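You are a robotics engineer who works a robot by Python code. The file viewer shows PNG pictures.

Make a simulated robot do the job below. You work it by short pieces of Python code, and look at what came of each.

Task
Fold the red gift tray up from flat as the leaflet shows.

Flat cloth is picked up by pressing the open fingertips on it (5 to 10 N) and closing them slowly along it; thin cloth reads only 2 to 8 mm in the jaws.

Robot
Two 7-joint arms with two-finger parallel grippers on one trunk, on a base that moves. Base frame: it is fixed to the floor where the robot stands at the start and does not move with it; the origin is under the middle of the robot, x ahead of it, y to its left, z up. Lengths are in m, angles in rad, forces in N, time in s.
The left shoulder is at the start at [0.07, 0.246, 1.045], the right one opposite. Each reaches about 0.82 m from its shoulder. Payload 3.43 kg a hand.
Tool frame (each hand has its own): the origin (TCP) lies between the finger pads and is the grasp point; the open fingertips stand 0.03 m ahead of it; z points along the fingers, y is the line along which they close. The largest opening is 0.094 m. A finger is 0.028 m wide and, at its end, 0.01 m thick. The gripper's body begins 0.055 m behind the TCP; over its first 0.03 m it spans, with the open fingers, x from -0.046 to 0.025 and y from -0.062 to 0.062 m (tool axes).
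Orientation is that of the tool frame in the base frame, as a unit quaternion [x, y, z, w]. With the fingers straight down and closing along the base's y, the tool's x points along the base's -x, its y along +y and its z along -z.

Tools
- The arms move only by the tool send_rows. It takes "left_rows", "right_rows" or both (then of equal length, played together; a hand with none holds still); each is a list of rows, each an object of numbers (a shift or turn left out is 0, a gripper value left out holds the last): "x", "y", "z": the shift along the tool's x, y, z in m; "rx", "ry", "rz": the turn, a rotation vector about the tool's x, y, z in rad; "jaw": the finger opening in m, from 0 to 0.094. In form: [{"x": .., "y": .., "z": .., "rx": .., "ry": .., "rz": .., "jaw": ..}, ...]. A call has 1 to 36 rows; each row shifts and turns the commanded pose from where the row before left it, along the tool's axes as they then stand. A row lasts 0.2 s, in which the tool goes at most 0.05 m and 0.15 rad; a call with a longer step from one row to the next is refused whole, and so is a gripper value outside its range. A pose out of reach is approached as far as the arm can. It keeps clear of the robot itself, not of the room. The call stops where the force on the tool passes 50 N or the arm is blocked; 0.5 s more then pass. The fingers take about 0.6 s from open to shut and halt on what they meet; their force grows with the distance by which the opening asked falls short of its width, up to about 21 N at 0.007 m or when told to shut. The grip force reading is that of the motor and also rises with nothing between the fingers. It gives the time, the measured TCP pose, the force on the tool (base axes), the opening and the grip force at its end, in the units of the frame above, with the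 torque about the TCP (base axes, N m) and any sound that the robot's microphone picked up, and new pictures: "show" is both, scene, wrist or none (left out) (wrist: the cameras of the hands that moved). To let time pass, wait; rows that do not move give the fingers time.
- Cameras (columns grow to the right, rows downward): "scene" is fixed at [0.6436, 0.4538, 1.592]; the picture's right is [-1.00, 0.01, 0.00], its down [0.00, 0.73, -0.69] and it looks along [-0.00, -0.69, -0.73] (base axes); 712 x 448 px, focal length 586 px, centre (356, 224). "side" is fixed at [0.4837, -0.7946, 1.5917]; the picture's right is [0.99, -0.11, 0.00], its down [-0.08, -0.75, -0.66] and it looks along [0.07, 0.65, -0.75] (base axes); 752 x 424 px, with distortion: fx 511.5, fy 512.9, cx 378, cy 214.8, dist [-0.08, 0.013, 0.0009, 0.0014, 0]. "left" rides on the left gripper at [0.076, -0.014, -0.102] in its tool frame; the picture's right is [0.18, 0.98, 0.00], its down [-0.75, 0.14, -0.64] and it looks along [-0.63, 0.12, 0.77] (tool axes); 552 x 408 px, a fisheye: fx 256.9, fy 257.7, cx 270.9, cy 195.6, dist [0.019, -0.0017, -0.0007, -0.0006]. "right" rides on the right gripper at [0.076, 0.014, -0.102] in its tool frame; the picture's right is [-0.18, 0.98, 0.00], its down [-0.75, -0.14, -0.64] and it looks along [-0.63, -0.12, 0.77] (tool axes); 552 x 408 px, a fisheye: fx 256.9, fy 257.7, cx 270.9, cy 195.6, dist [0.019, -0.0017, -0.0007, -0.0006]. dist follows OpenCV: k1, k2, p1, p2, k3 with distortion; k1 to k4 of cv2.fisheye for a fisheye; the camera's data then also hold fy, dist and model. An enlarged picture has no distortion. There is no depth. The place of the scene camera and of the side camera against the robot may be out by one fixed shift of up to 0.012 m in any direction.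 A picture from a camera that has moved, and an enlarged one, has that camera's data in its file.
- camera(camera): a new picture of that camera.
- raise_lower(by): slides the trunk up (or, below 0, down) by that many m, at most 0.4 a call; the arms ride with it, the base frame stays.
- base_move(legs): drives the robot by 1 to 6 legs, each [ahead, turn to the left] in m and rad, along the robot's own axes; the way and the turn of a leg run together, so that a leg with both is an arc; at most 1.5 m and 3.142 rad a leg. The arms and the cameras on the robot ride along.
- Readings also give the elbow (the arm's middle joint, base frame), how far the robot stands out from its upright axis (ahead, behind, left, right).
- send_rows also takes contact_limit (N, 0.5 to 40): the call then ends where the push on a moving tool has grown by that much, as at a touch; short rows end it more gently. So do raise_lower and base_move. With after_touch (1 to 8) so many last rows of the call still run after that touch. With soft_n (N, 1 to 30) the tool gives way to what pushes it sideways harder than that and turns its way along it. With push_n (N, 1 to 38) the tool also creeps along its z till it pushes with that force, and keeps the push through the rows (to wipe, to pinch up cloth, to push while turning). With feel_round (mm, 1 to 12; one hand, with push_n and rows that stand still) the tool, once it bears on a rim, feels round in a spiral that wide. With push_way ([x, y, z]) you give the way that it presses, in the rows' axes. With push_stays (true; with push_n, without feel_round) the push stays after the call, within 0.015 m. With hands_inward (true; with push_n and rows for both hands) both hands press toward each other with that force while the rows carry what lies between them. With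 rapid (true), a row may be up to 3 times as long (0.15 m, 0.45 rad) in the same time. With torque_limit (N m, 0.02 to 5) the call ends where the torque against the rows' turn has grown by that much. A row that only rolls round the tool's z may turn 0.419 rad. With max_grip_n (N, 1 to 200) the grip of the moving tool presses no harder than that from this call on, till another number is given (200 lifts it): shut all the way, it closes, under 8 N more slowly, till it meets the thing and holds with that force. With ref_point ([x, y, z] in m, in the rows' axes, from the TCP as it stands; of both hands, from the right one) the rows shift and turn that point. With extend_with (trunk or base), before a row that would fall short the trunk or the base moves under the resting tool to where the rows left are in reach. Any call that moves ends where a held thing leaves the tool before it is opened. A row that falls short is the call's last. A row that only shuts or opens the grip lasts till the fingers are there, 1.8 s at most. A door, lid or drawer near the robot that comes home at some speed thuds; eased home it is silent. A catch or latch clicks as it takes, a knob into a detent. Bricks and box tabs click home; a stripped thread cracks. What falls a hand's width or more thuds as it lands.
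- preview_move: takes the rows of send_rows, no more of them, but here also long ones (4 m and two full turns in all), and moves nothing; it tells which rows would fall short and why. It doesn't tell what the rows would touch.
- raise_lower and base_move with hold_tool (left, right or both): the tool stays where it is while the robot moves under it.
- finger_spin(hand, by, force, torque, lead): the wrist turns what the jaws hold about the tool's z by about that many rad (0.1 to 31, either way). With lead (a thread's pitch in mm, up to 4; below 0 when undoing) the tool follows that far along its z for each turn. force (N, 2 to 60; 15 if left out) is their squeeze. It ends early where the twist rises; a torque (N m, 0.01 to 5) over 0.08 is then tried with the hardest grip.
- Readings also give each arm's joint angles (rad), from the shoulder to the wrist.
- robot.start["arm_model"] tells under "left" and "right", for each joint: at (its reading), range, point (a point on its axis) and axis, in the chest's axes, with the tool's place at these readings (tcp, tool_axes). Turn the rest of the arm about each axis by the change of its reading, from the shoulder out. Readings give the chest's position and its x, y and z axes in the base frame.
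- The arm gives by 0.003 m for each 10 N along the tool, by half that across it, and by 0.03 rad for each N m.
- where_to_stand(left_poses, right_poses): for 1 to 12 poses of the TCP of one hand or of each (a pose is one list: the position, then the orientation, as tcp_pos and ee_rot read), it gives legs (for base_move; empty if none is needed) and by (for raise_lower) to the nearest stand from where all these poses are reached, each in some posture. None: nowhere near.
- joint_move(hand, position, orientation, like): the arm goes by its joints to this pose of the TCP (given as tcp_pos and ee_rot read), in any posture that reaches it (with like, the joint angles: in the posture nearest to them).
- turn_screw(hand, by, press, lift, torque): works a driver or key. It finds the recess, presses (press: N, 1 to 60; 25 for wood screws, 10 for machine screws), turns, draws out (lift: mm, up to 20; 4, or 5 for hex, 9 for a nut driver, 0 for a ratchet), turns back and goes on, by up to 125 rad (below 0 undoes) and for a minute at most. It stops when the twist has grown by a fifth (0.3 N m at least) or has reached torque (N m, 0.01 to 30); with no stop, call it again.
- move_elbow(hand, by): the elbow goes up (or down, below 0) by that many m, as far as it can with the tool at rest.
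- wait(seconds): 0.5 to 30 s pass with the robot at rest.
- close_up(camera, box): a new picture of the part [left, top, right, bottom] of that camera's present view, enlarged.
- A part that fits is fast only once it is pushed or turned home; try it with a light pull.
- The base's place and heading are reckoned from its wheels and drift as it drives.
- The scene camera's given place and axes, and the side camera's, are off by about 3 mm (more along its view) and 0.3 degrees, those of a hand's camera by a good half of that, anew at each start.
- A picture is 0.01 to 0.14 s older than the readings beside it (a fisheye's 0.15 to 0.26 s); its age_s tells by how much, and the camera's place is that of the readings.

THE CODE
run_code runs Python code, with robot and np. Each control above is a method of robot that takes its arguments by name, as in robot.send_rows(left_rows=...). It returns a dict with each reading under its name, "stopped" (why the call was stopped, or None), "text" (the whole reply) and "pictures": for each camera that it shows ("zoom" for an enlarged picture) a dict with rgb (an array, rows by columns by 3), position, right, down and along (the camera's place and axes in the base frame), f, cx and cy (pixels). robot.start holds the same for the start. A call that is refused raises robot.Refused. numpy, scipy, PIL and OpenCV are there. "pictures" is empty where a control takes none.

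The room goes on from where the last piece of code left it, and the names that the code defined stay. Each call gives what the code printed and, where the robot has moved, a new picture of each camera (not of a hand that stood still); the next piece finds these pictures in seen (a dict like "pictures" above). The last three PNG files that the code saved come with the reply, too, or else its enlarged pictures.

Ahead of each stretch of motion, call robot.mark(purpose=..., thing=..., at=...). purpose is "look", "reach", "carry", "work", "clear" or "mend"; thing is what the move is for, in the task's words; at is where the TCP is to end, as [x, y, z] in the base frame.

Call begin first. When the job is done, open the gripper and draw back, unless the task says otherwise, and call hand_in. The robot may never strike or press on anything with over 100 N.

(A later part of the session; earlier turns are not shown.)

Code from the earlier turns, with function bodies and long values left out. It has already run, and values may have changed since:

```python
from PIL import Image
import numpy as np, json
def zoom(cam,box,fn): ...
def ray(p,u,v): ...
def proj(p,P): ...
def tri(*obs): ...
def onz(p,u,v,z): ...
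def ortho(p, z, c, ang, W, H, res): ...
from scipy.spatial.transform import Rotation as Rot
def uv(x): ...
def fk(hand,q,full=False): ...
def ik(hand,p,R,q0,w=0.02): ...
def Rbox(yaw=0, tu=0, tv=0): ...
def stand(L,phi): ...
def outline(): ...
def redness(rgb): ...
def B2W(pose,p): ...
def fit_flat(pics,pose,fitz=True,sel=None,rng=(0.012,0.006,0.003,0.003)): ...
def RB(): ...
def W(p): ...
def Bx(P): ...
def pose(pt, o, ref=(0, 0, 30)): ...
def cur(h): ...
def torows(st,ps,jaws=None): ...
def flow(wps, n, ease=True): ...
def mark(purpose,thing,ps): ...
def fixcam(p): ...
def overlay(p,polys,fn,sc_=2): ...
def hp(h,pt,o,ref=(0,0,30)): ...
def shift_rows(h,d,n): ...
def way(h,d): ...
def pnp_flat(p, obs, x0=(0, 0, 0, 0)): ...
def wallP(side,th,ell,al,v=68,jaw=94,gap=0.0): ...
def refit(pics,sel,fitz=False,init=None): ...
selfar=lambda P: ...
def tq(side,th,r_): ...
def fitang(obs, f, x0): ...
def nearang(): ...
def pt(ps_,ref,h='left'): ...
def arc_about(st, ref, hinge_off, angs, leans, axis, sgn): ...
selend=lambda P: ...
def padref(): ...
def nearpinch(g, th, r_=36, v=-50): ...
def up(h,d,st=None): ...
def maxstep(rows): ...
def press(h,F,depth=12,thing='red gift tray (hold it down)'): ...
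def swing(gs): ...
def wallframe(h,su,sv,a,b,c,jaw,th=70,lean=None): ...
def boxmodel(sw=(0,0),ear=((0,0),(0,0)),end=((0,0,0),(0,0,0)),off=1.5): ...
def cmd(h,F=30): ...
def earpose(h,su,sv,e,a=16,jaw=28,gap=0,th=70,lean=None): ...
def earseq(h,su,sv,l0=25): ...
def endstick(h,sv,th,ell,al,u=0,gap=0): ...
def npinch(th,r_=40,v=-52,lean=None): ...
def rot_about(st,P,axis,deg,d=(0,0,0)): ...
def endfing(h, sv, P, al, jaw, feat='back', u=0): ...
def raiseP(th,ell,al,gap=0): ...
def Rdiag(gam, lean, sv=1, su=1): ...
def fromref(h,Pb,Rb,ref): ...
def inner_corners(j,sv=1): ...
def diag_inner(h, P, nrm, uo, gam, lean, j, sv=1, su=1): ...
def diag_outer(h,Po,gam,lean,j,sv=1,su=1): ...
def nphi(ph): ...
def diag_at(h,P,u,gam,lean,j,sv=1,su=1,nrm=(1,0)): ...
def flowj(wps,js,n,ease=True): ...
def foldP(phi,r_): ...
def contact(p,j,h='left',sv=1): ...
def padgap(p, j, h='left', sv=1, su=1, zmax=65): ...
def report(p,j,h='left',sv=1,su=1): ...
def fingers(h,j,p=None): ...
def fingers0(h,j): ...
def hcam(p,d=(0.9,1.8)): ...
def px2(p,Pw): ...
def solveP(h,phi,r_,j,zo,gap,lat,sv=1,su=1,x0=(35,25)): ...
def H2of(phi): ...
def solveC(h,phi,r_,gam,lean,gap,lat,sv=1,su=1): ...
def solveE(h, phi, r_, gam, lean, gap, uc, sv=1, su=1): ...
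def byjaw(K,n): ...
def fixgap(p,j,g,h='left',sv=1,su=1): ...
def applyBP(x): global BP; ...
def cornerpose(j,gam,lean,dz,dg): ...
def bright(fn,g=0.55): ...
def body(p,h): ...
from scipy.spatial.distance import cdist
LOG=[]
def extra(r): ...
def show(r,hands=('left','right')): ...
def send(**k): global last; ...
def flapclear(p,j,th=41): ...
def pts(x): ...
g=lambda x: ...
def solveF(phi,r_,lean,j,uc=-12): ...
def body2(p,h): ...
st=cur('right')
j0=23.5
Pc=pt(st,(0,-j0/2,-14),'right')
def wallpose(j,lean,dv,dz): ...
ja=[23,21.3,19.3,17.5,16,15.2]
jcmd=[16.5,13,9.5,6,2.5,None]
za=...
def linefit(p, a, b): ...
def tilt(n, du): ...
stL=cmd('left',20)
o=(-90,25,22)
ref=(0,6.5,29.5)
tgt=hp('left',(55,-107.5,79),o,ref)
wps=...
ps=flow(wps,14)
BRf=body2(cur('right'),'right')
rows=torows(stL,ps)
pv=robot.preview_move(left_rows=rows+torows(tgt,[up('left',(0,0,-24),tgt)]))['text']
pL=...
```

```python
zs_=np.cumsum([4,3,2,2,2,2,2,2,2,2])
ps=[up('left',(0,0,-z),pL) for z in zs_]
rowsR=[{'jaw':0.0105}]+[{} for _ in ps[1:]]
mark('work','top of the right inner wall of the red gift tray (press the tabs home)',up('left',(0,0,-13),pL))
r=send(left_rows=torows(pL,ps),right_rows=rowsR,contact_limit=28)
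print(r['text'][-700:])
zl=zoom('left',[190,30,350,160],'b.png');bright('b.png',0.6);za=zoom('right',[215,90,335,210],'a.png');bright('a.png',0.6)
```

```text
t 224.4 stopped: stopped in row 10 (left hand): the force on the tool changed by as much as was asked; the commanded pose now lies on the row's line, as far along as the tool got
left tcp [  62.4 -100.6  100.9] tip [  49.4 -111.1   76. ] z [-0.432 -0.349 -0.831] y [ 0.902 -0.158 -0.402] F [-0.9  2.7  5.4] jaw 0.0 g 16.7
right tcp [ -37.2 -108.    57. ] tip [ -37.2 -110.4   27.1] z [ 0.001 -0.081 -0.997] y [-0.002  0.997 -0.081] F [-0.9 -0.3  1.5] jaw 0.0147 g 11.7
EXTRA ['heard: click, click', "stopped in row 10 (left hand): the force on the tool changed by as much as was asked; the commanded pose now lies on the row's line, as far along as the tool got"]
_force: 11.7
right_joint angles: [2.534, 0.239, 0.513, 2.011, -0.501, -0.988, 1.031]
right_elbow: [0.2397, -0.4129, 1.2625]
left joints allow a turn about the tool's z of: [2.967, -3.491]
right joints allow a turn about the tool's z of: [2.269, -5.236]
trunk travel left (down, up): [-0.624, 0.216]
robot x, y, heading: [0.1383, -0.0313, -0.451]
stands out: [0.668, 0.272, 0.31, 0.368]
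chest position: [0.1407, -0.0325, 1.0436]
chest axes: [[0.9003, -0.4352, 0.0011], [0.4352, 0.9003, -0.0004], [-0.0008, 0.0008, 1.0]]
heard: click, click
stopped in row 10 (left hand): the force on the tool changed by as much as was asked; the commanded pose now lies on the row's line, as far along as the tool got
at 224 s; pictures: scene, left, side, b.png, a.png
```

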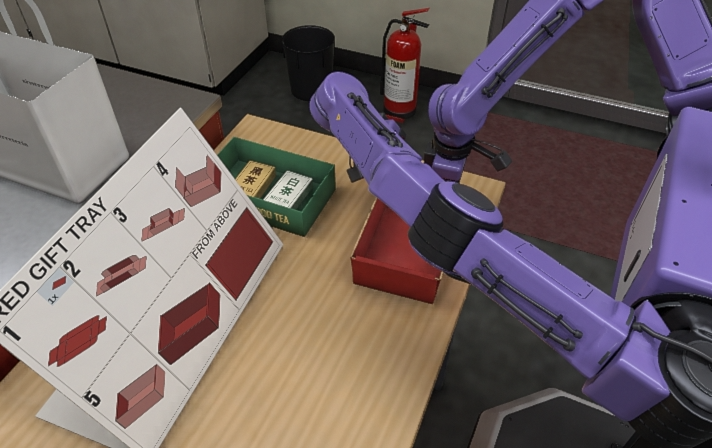

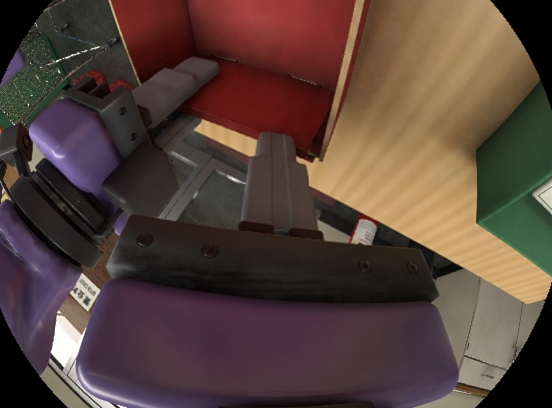

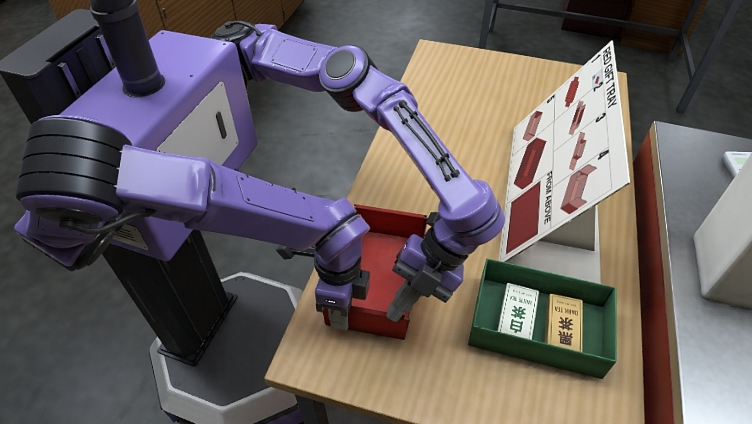

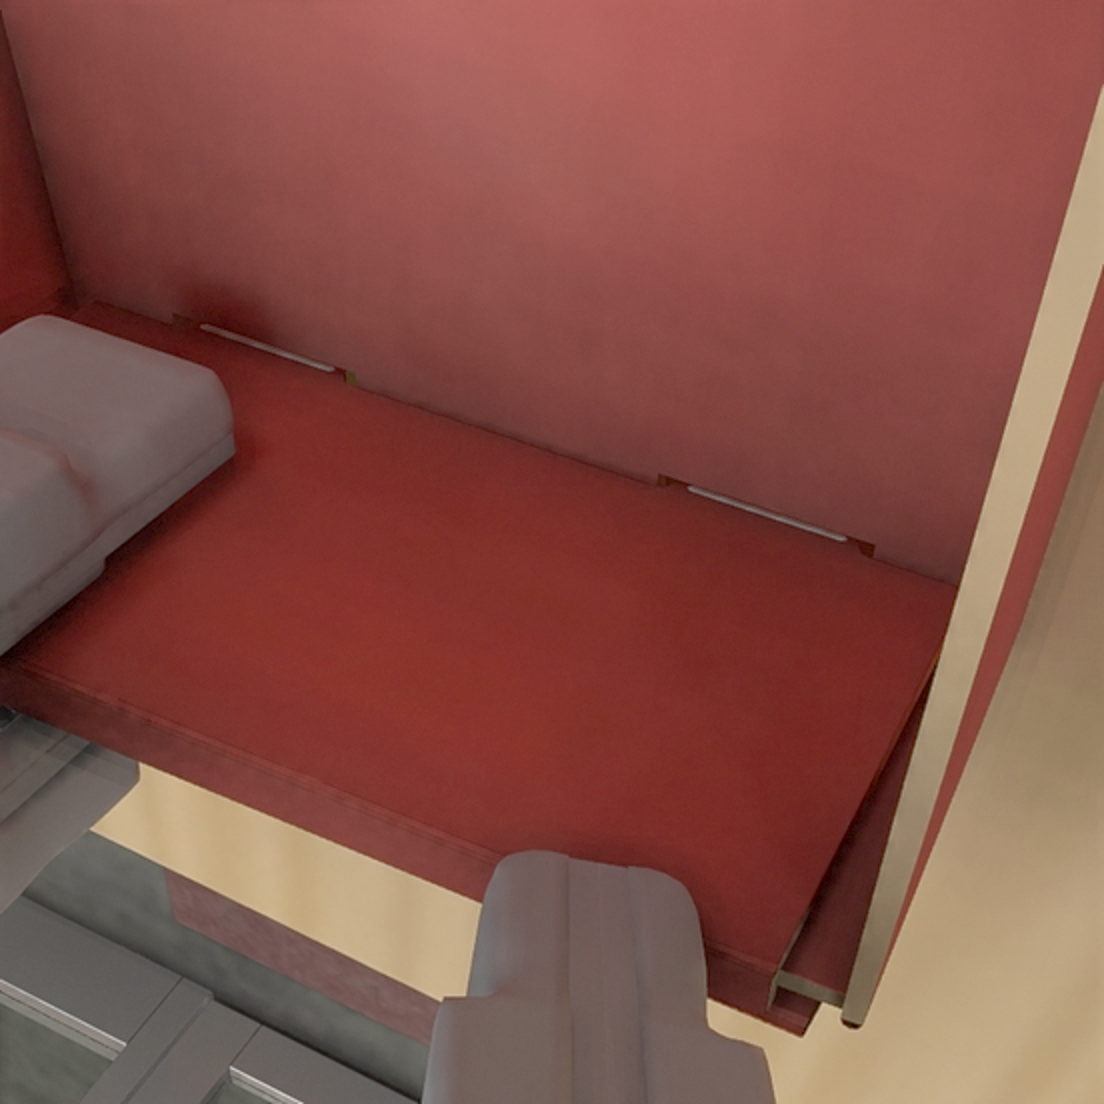

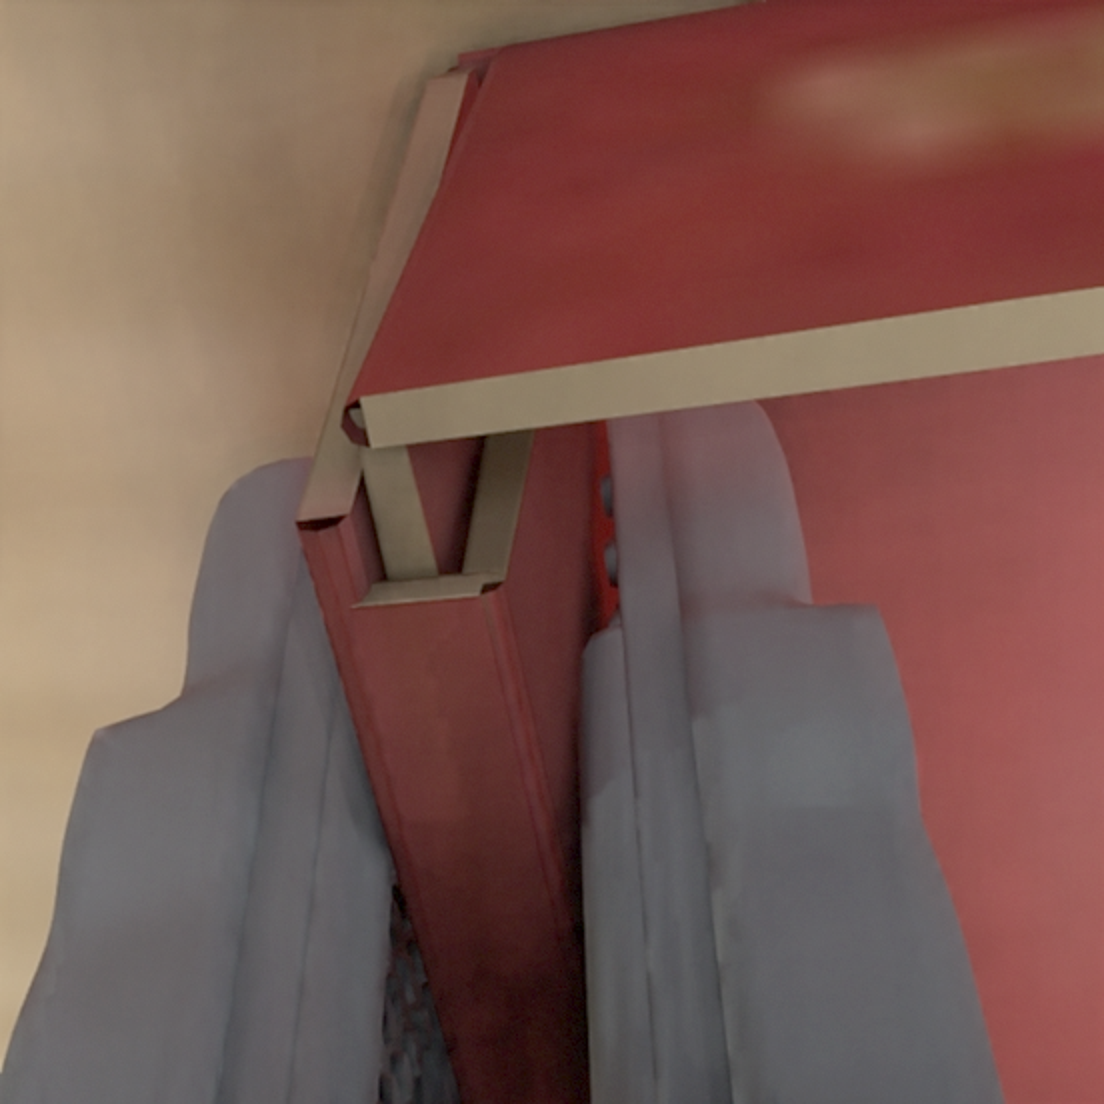

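```python
def rimang(p,a,b,sv):
    n,o,d=linefit(p,a,b)
    # direction (0, -sv, t) from the outer crease to the inner one
    return 90-np.degrees(np.arctan(sv*n[1]/n[2]))
print('right rim now',rimang(za,(353,606),(482,596),-1),rimang(za,(378,583),(476,574),-1))
print('right rim before (approx camera)',rimang(za,(342,607),(455,617),-1))
zs=zoom('side',[362,218,416,250],'a.png');bright('a.png',0.5)
zq=zoom('right',[215,110,285,180],'b.png');bright('b.png',0.6)
zp=zoom('left',[270,50,340,110],'c.png');bright('c.png',0.5);print(Bx(zp['position']).round(0))
```

```text
right rim now 85.41006875523854 86.70404838666576
right rim before (approx camera) 69.40493087770152
[ 93.   8. 164.]
at 224 s; pictures: a.png, b.png, c.png
```

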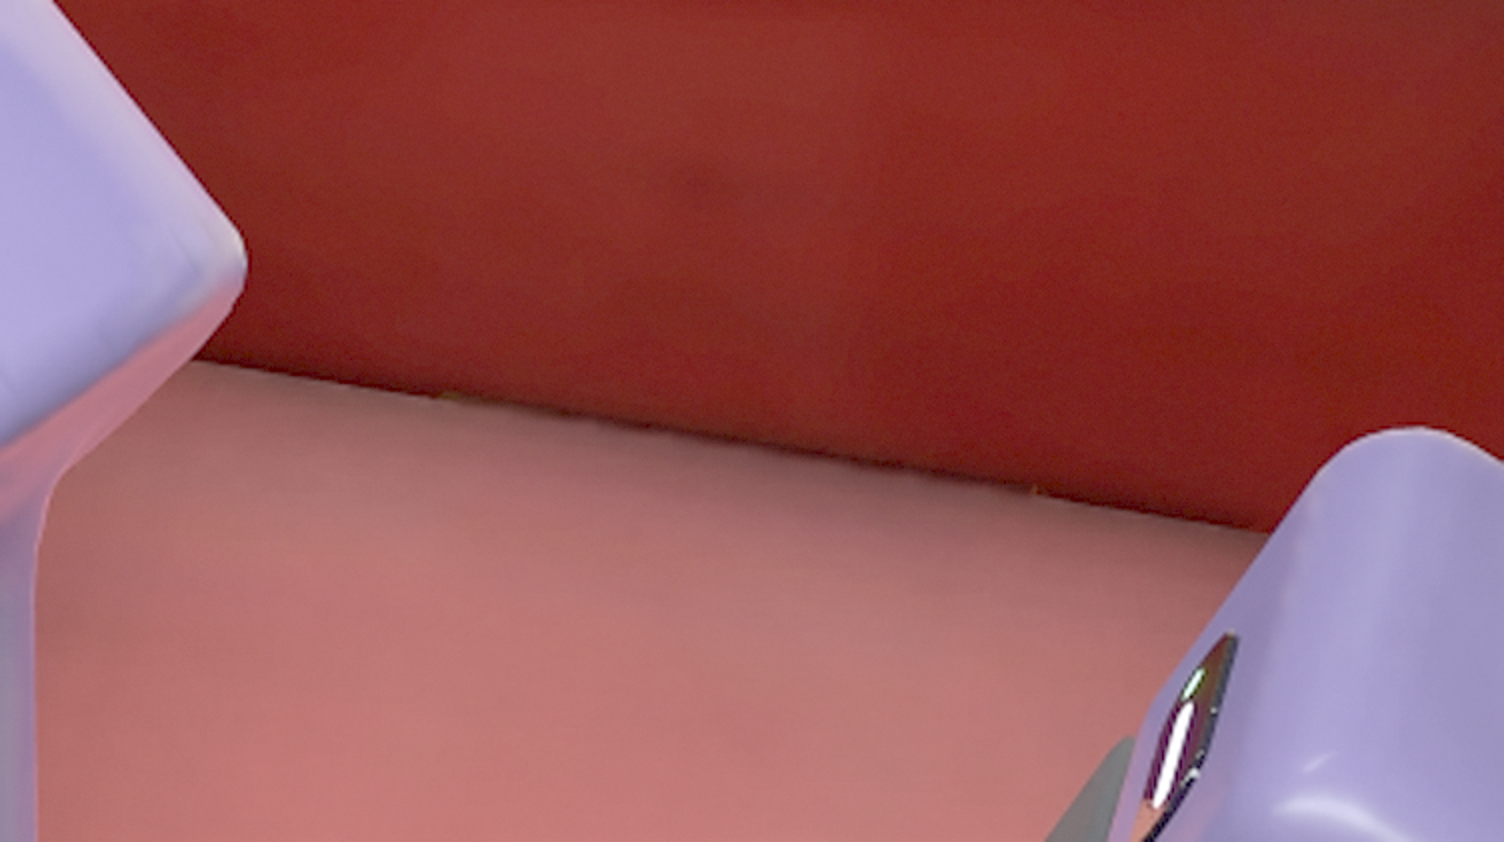

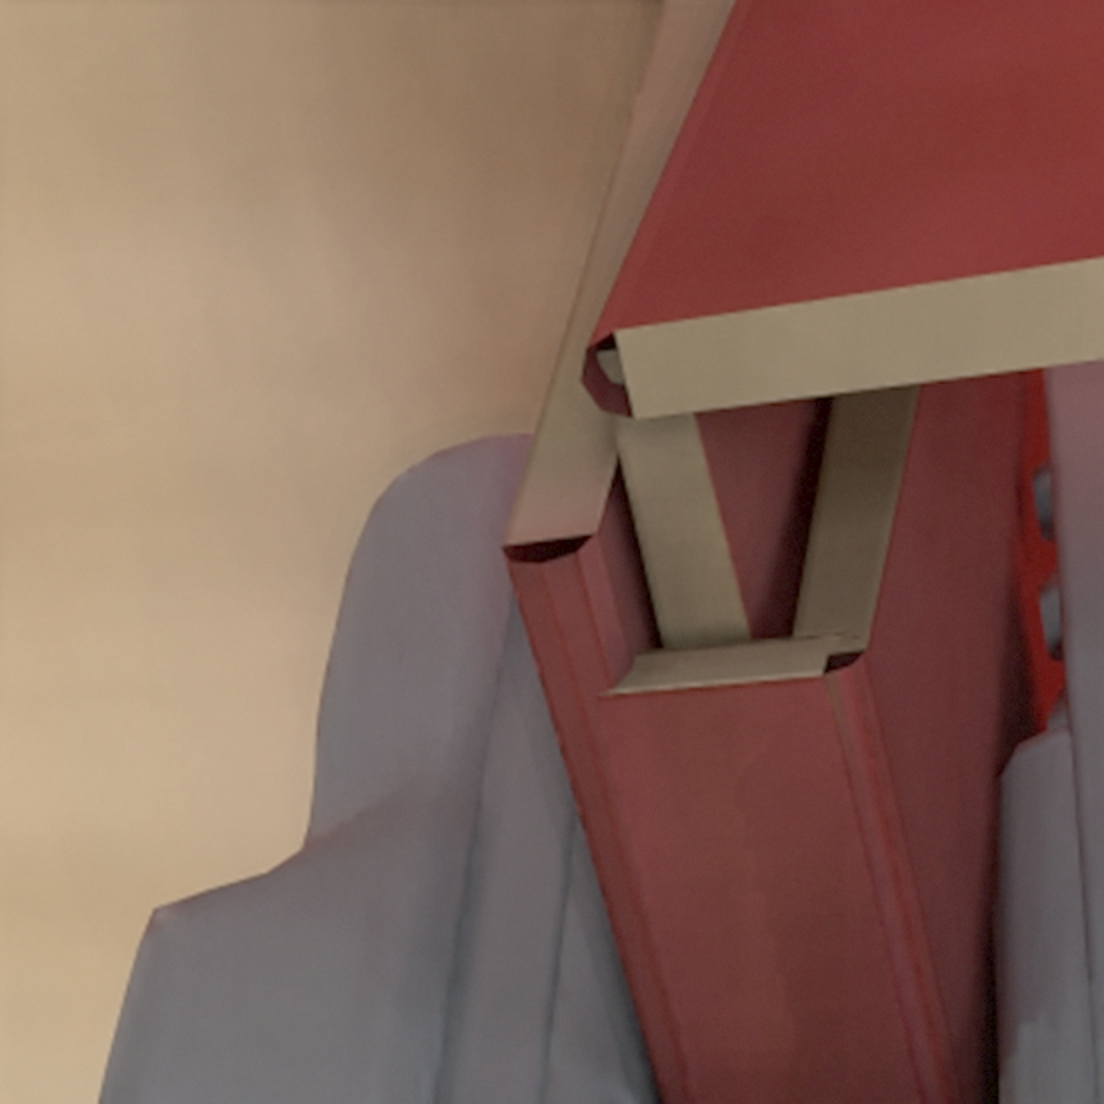

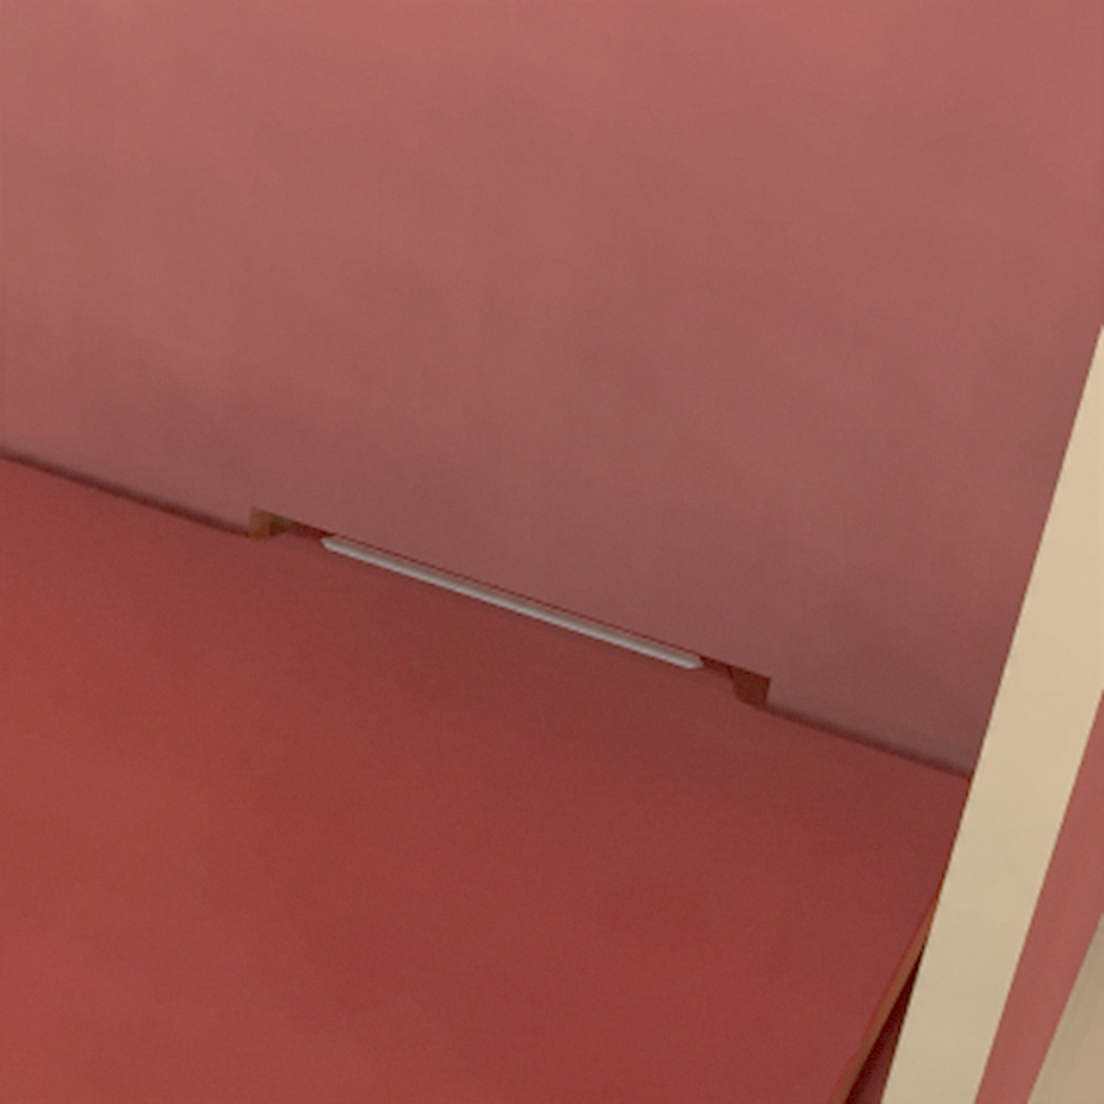

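```python
a=robot.close_up(camera='side',box=[345,200,440,255]);print(repr(a['text']));print(list(a.keys()))
Image.fromarray(a['pictures']['zoom']['rgb']).save('a.png');bright('a.png',0.6)
zb=zoom('scene',[340,240,460,312],'b.png');bright('b.png',0.7)
print([('heard' in t) for t in LOG])
```

```text
'7.67 times; it has an f, cx and cy of its own'
['stopped', 'text', '7.67 times; it has an f, cx and cy of its own', 'pictures']
[False, False, False, False, False, False, False, False, False, False, False, False, False, False, True]
at 224 s; pictures: a.png, b.png
```

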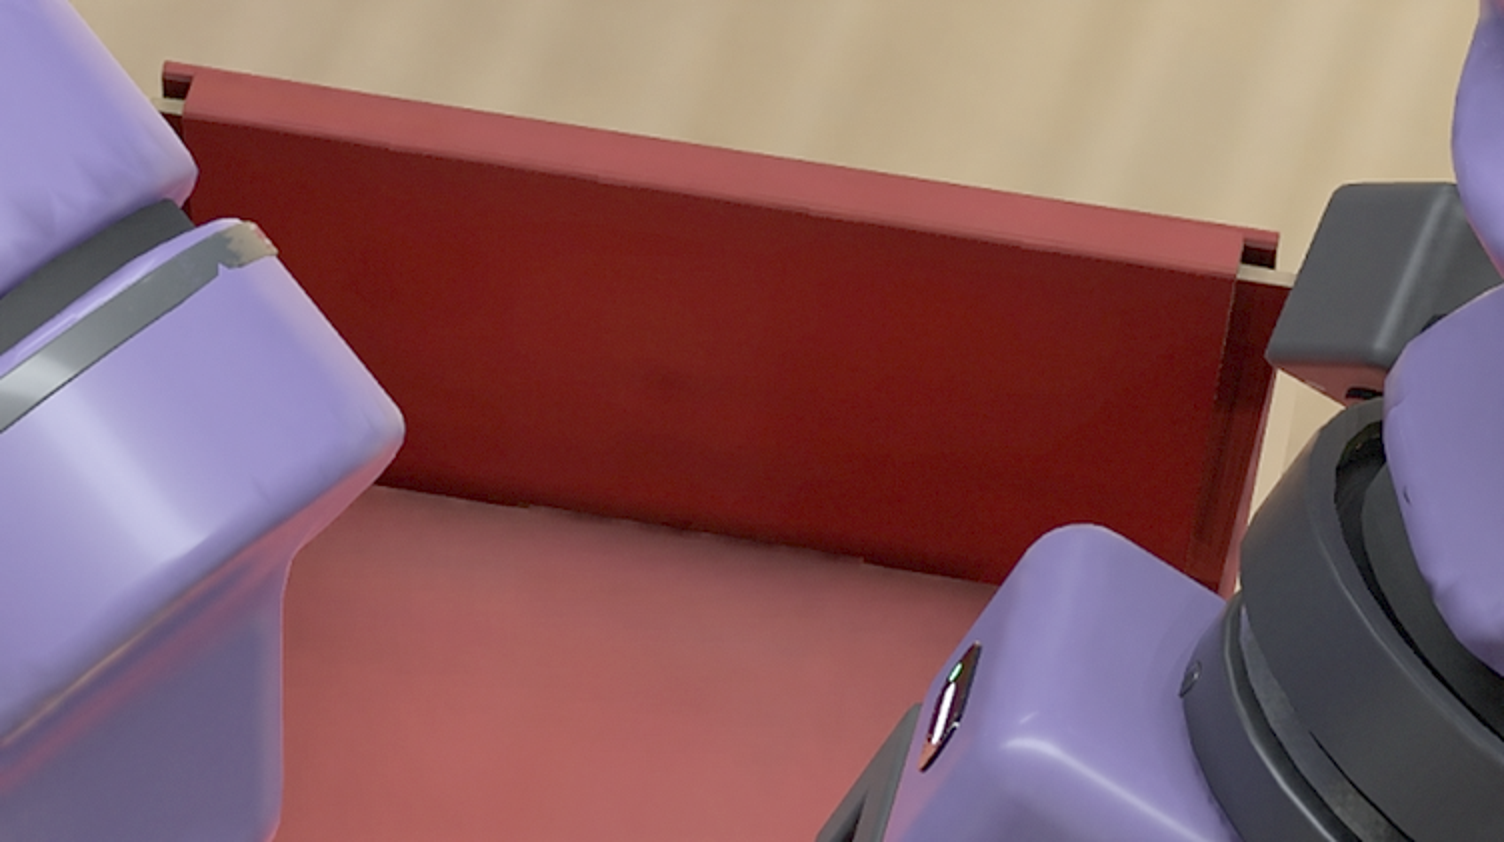

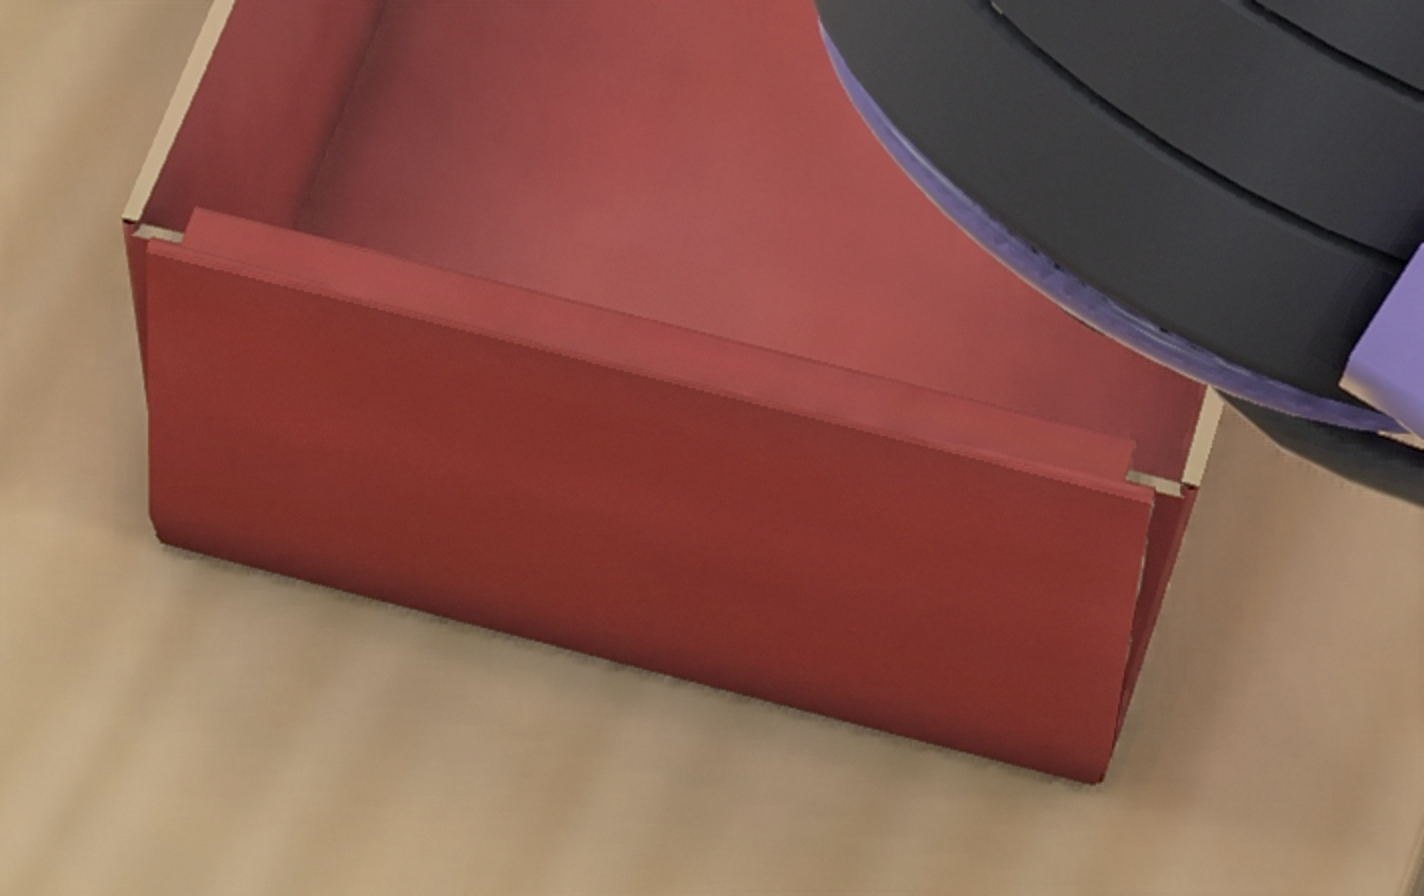

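```python
import json,re
def poseof(text,h):
    g=lambda k:np.array(json.loads(re.search(h+'_'+k+r': (\[.*?\])',text).group(1)))
    return g('tcp_pos'),Rot.from_quat(g('ee_rot')).as_matrix()
c=cur('right')
def oldzoom(box,old):
    p=dict(robot.close_up(camera='right',box=box)['pictures']['zoom']);Q=old[1]@c[1].T
    p['position']=old[0]+Q@(np.array(p['position'])-c[0])
    for k in('right','down','along'): p[k]=Q@np.array(p[k])
    return p
p0=oldzoom([245,70,305,130],poseof(LOG[0],'right'));p2=oldzoom([236,90,296,150],poseof(LOG[2],'right'))
print('left rim after lift',rimang(p0,(648,651),(465,659),1),rimang(p0,(612,604),(452,611),1))
print('left rim at 30 N',rimang(p2,(851,363),(678,406),1),rimang(p2,(808,321),(651,360),1))
print('right rim now',rimang(zq,(608,694),(826,675),-1),rimang(zq,(636,654),(842,634),-1))
# height of the rim's inner top corner over the outer wall's hinge, both ends, by the same construction
def plane_u(p,px,u):
    o,d=ray(p,(px[0]+.5)/2-.5,(px[1]+.5)/2-.5);o=Bx(o);d=RB().T@d;return o+d*(u-o[0])/d[0]
for nm,p,a,b in(('left',p0,(648,651),(465,659)),('left30',p2,(851,363),(678,406)),('right',zq,(608,694),(826,675))):
    A_,B_=plane_u(p,a,-64),plane_u(p,b,-64);print(nm,A_.round(1),B_.round(1),(B_-A_).round(2))
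```

```text
left rim after lift 85.79295053578592 85.57838211314834
left rim at 30 N 86.3931177227925 86.12891403632845
right rim now 86.44518828727057 87.27691266140008
left [-64.  112.9  69.6] [-64.  106.7  70. ] [ 0.   -6.2   0.46]
left30 [-64.  112.5  69.8] [-64.  106.3  70.2] [-0.   -6.18  0.39]
right [ -64.  -110.3   72.9] [ -64.  -104.4   73.2] [0.   5.89 0.37]
at 224 s; pictures: 474_zoom.png, 475_zoom.png
```

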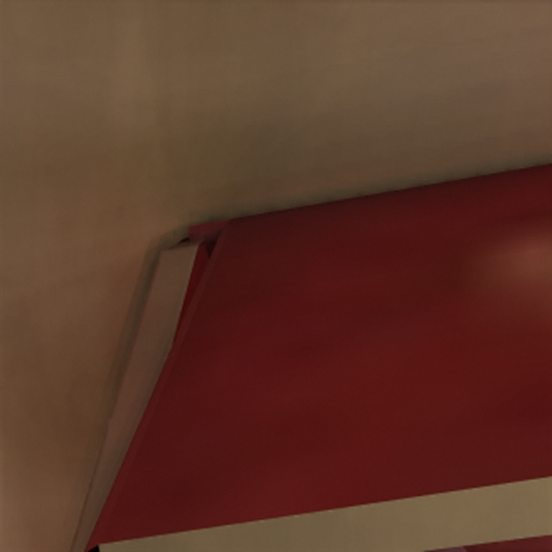

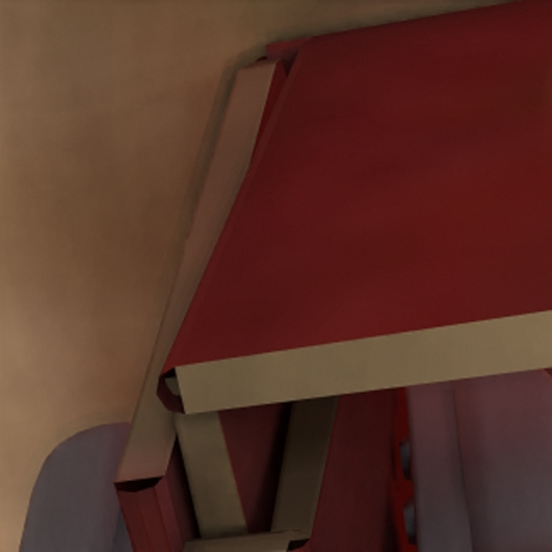

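```python
st=cur('right')
tgt=hp('right',(-135,-150,165),(0,0,-5))
wps=[st,up('right',(0,0,30)),up('right',(0,0,62)),hp('right',(-75,-128,128),(0,0,-1)),tgt]
ps=[st]+flow(wps,11)
rows=torows(st,ps,[0.036]+[None]*5+[0.06]+[None]*5)
for p in ps[:7]: print(pt(p,(0,0,30),'right').round(0),round(cdist(body2(p,'right'),body2(cur('left'),'left')).min()*1000))
pv=robot.preview_move(right_rows=rows)['text'];print(pv,maxstep(rows))
if 'every row' in pv:
    mark('clear','right end wall of the red gift tray',tgt)
    r=send(right_rows=rows)
    zp=zoom('left',[270,50,340,110],'c.png');bright('c.png',0.5)
    zs=zoom('side',[355,218,420,254],'a.png');bright('a.png',0.5)
```

```text
[ -38. -113.   23.] 20
[ -38. -113.   32.] 18
[ -38. -113.   46.] 18
[ -38. -113.   65.] 18
[ -38. -113.   86.] 18
[ -47. -116.  104.] 29
[ -66. -124.  121.] 53
every row is in reach (np.float64(0.0265), np.float64(0.039))
t 228.5 stopped: None
left tcp [  60.9 -101.6  100.6] tip [  47.9 -111.8   75.6] z [-0.434 -0.343 -0.833] y [ 0.901 -0.163 -0.403] F [-1.   0.4  6.9] jaw 0.0 g 16.5
right tcp [-133.6 -149.1  201.7] tip [-133.8 -146.5  171.8] z [-0.004  0.086 -0.996] y [-0.002  0.996  0.086] F [-1.2  0.5 -0.6] jaw 0.0592 g 0.0
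EXTRA []
at 229 s; pictures: scene, right, side, c.png, a.png
```

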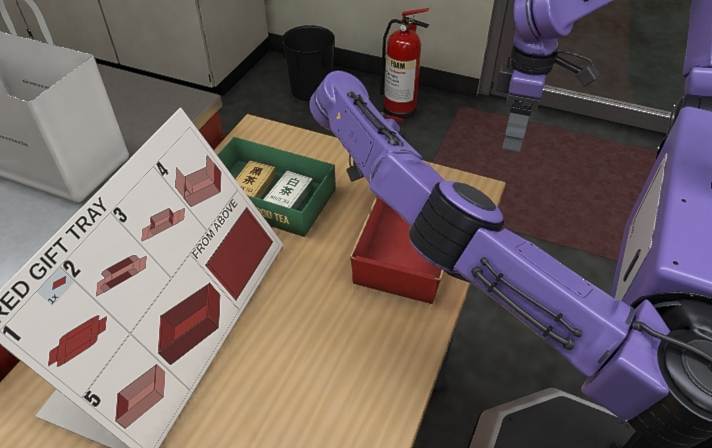

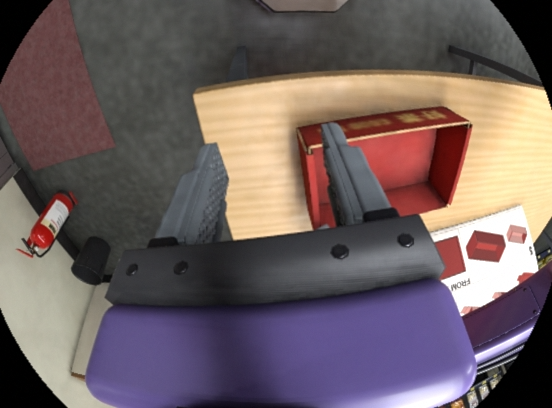

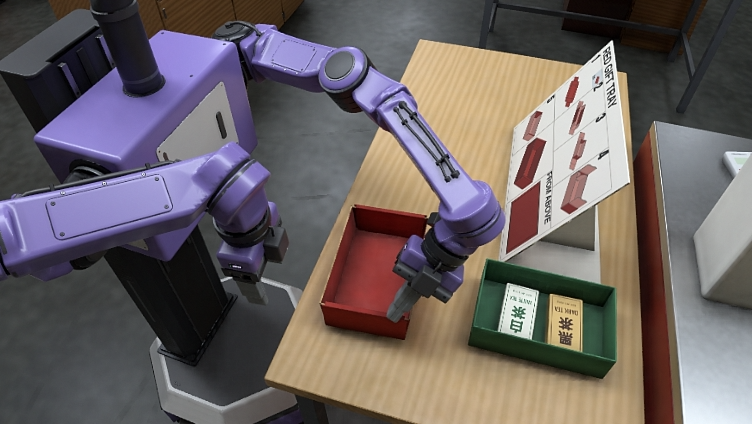

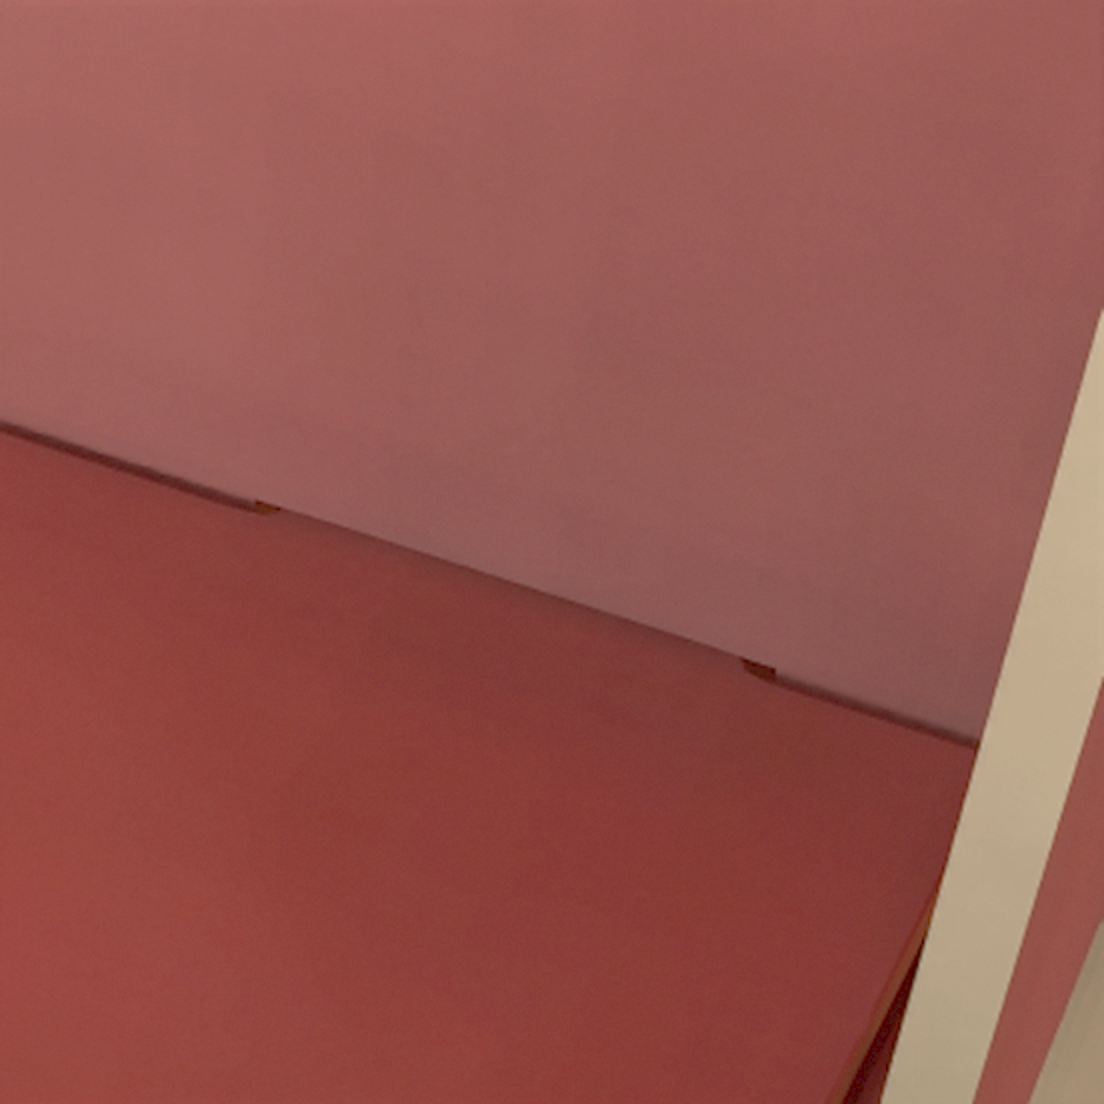

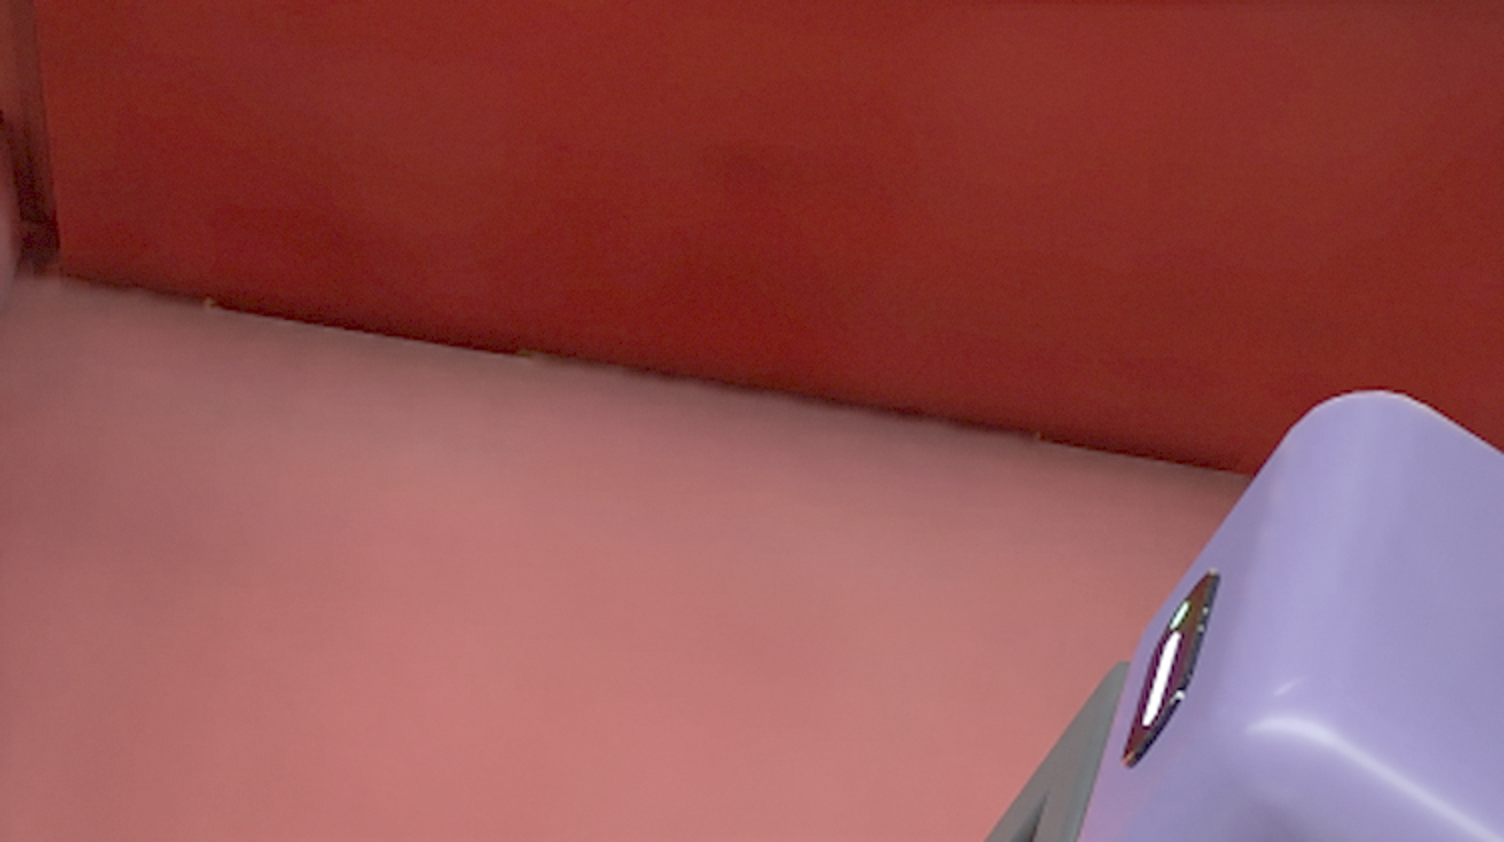

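```python
st=cmd('left',7);o=(-90,0,-12)
tgt=hp('left',(3,108.5,77),o,(0,0,30))
wps=[st,up('left',(0,2,16)),hp('left',(38,-50,102),(-90,19,15)),hp('left',(14,50,102),(-90,6,-3)),hp('left',(4,102,90),o),tgt]
ps=flow(wps,14)
for p in ps:
    cs=np.array([pt(p,(x,y,30)) for x in(-14,14) for y in(-9,9)]);print(pt(p,(0,0,30)).round(0),cs[:,2].min().round(0),end='; ')
rows=torows(st,ps);pv=robot.preview_move(left_rows=rows+torows(tgt,[up('left',(0,0,-25),tgt)]))['text'];print(pv,maxstep(rows))
if 'every row' in pv:
    mark('reach','top of the left inner wall of the red gift tray',tgt)
    r=send(left_rows=rows);pL=tgt
    zs=zoom('side',[345,195,440,250],'a.png');bright('a.png',0.6)
    zq=zoom('right',[430,100,490,220],'b.png');bright('b.png',0.6)
```

```text
[  49. -108.   78.] 69.0; [  49. -104.   88.] 79.0; [ 47. -88.  96.] 88.0; [ 41. -62. 101.] 94.0; [ 35. -40. 102.] 96.0; [ 30. -19. 102.] 97.0; [ 26.   1. 102.] 99.0; [ 21.  21. 102.] 100.0; [ 16.  41. 102.] 101.0; [ 12.  61. 101.] 100.0; [ 8. 80. 98.] 96.0; [ 5. 95. 93.] 91.0; [  4. 104.  87.] 84.0; [  3. 108.  77.] 74.0; every row is in reach (np.float64(0.0265), np.float64(0.08))
t 232.8 stopped: None
left tcp [ -0.7  99.3 112.3] tip [ -0.7 105.5  83. ] z [ 0.     0.208 -0.978] y [1.    0.001 0.   ] F [-0.4  0.1  0.6] jaw 0.0 g 16.4
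right tcp [-133.3 -149.2  201.3] tip [-133.4 -146.6  171.4] z [-0.004  0.086 -0.996] y [-0.002  0.996  0.086] F [-1.9 -0.4  0. ] jaw 0.0592 g 0.0
EXTRA []
at 233 s; pictures: scene, left, side, a.png, b.png
```

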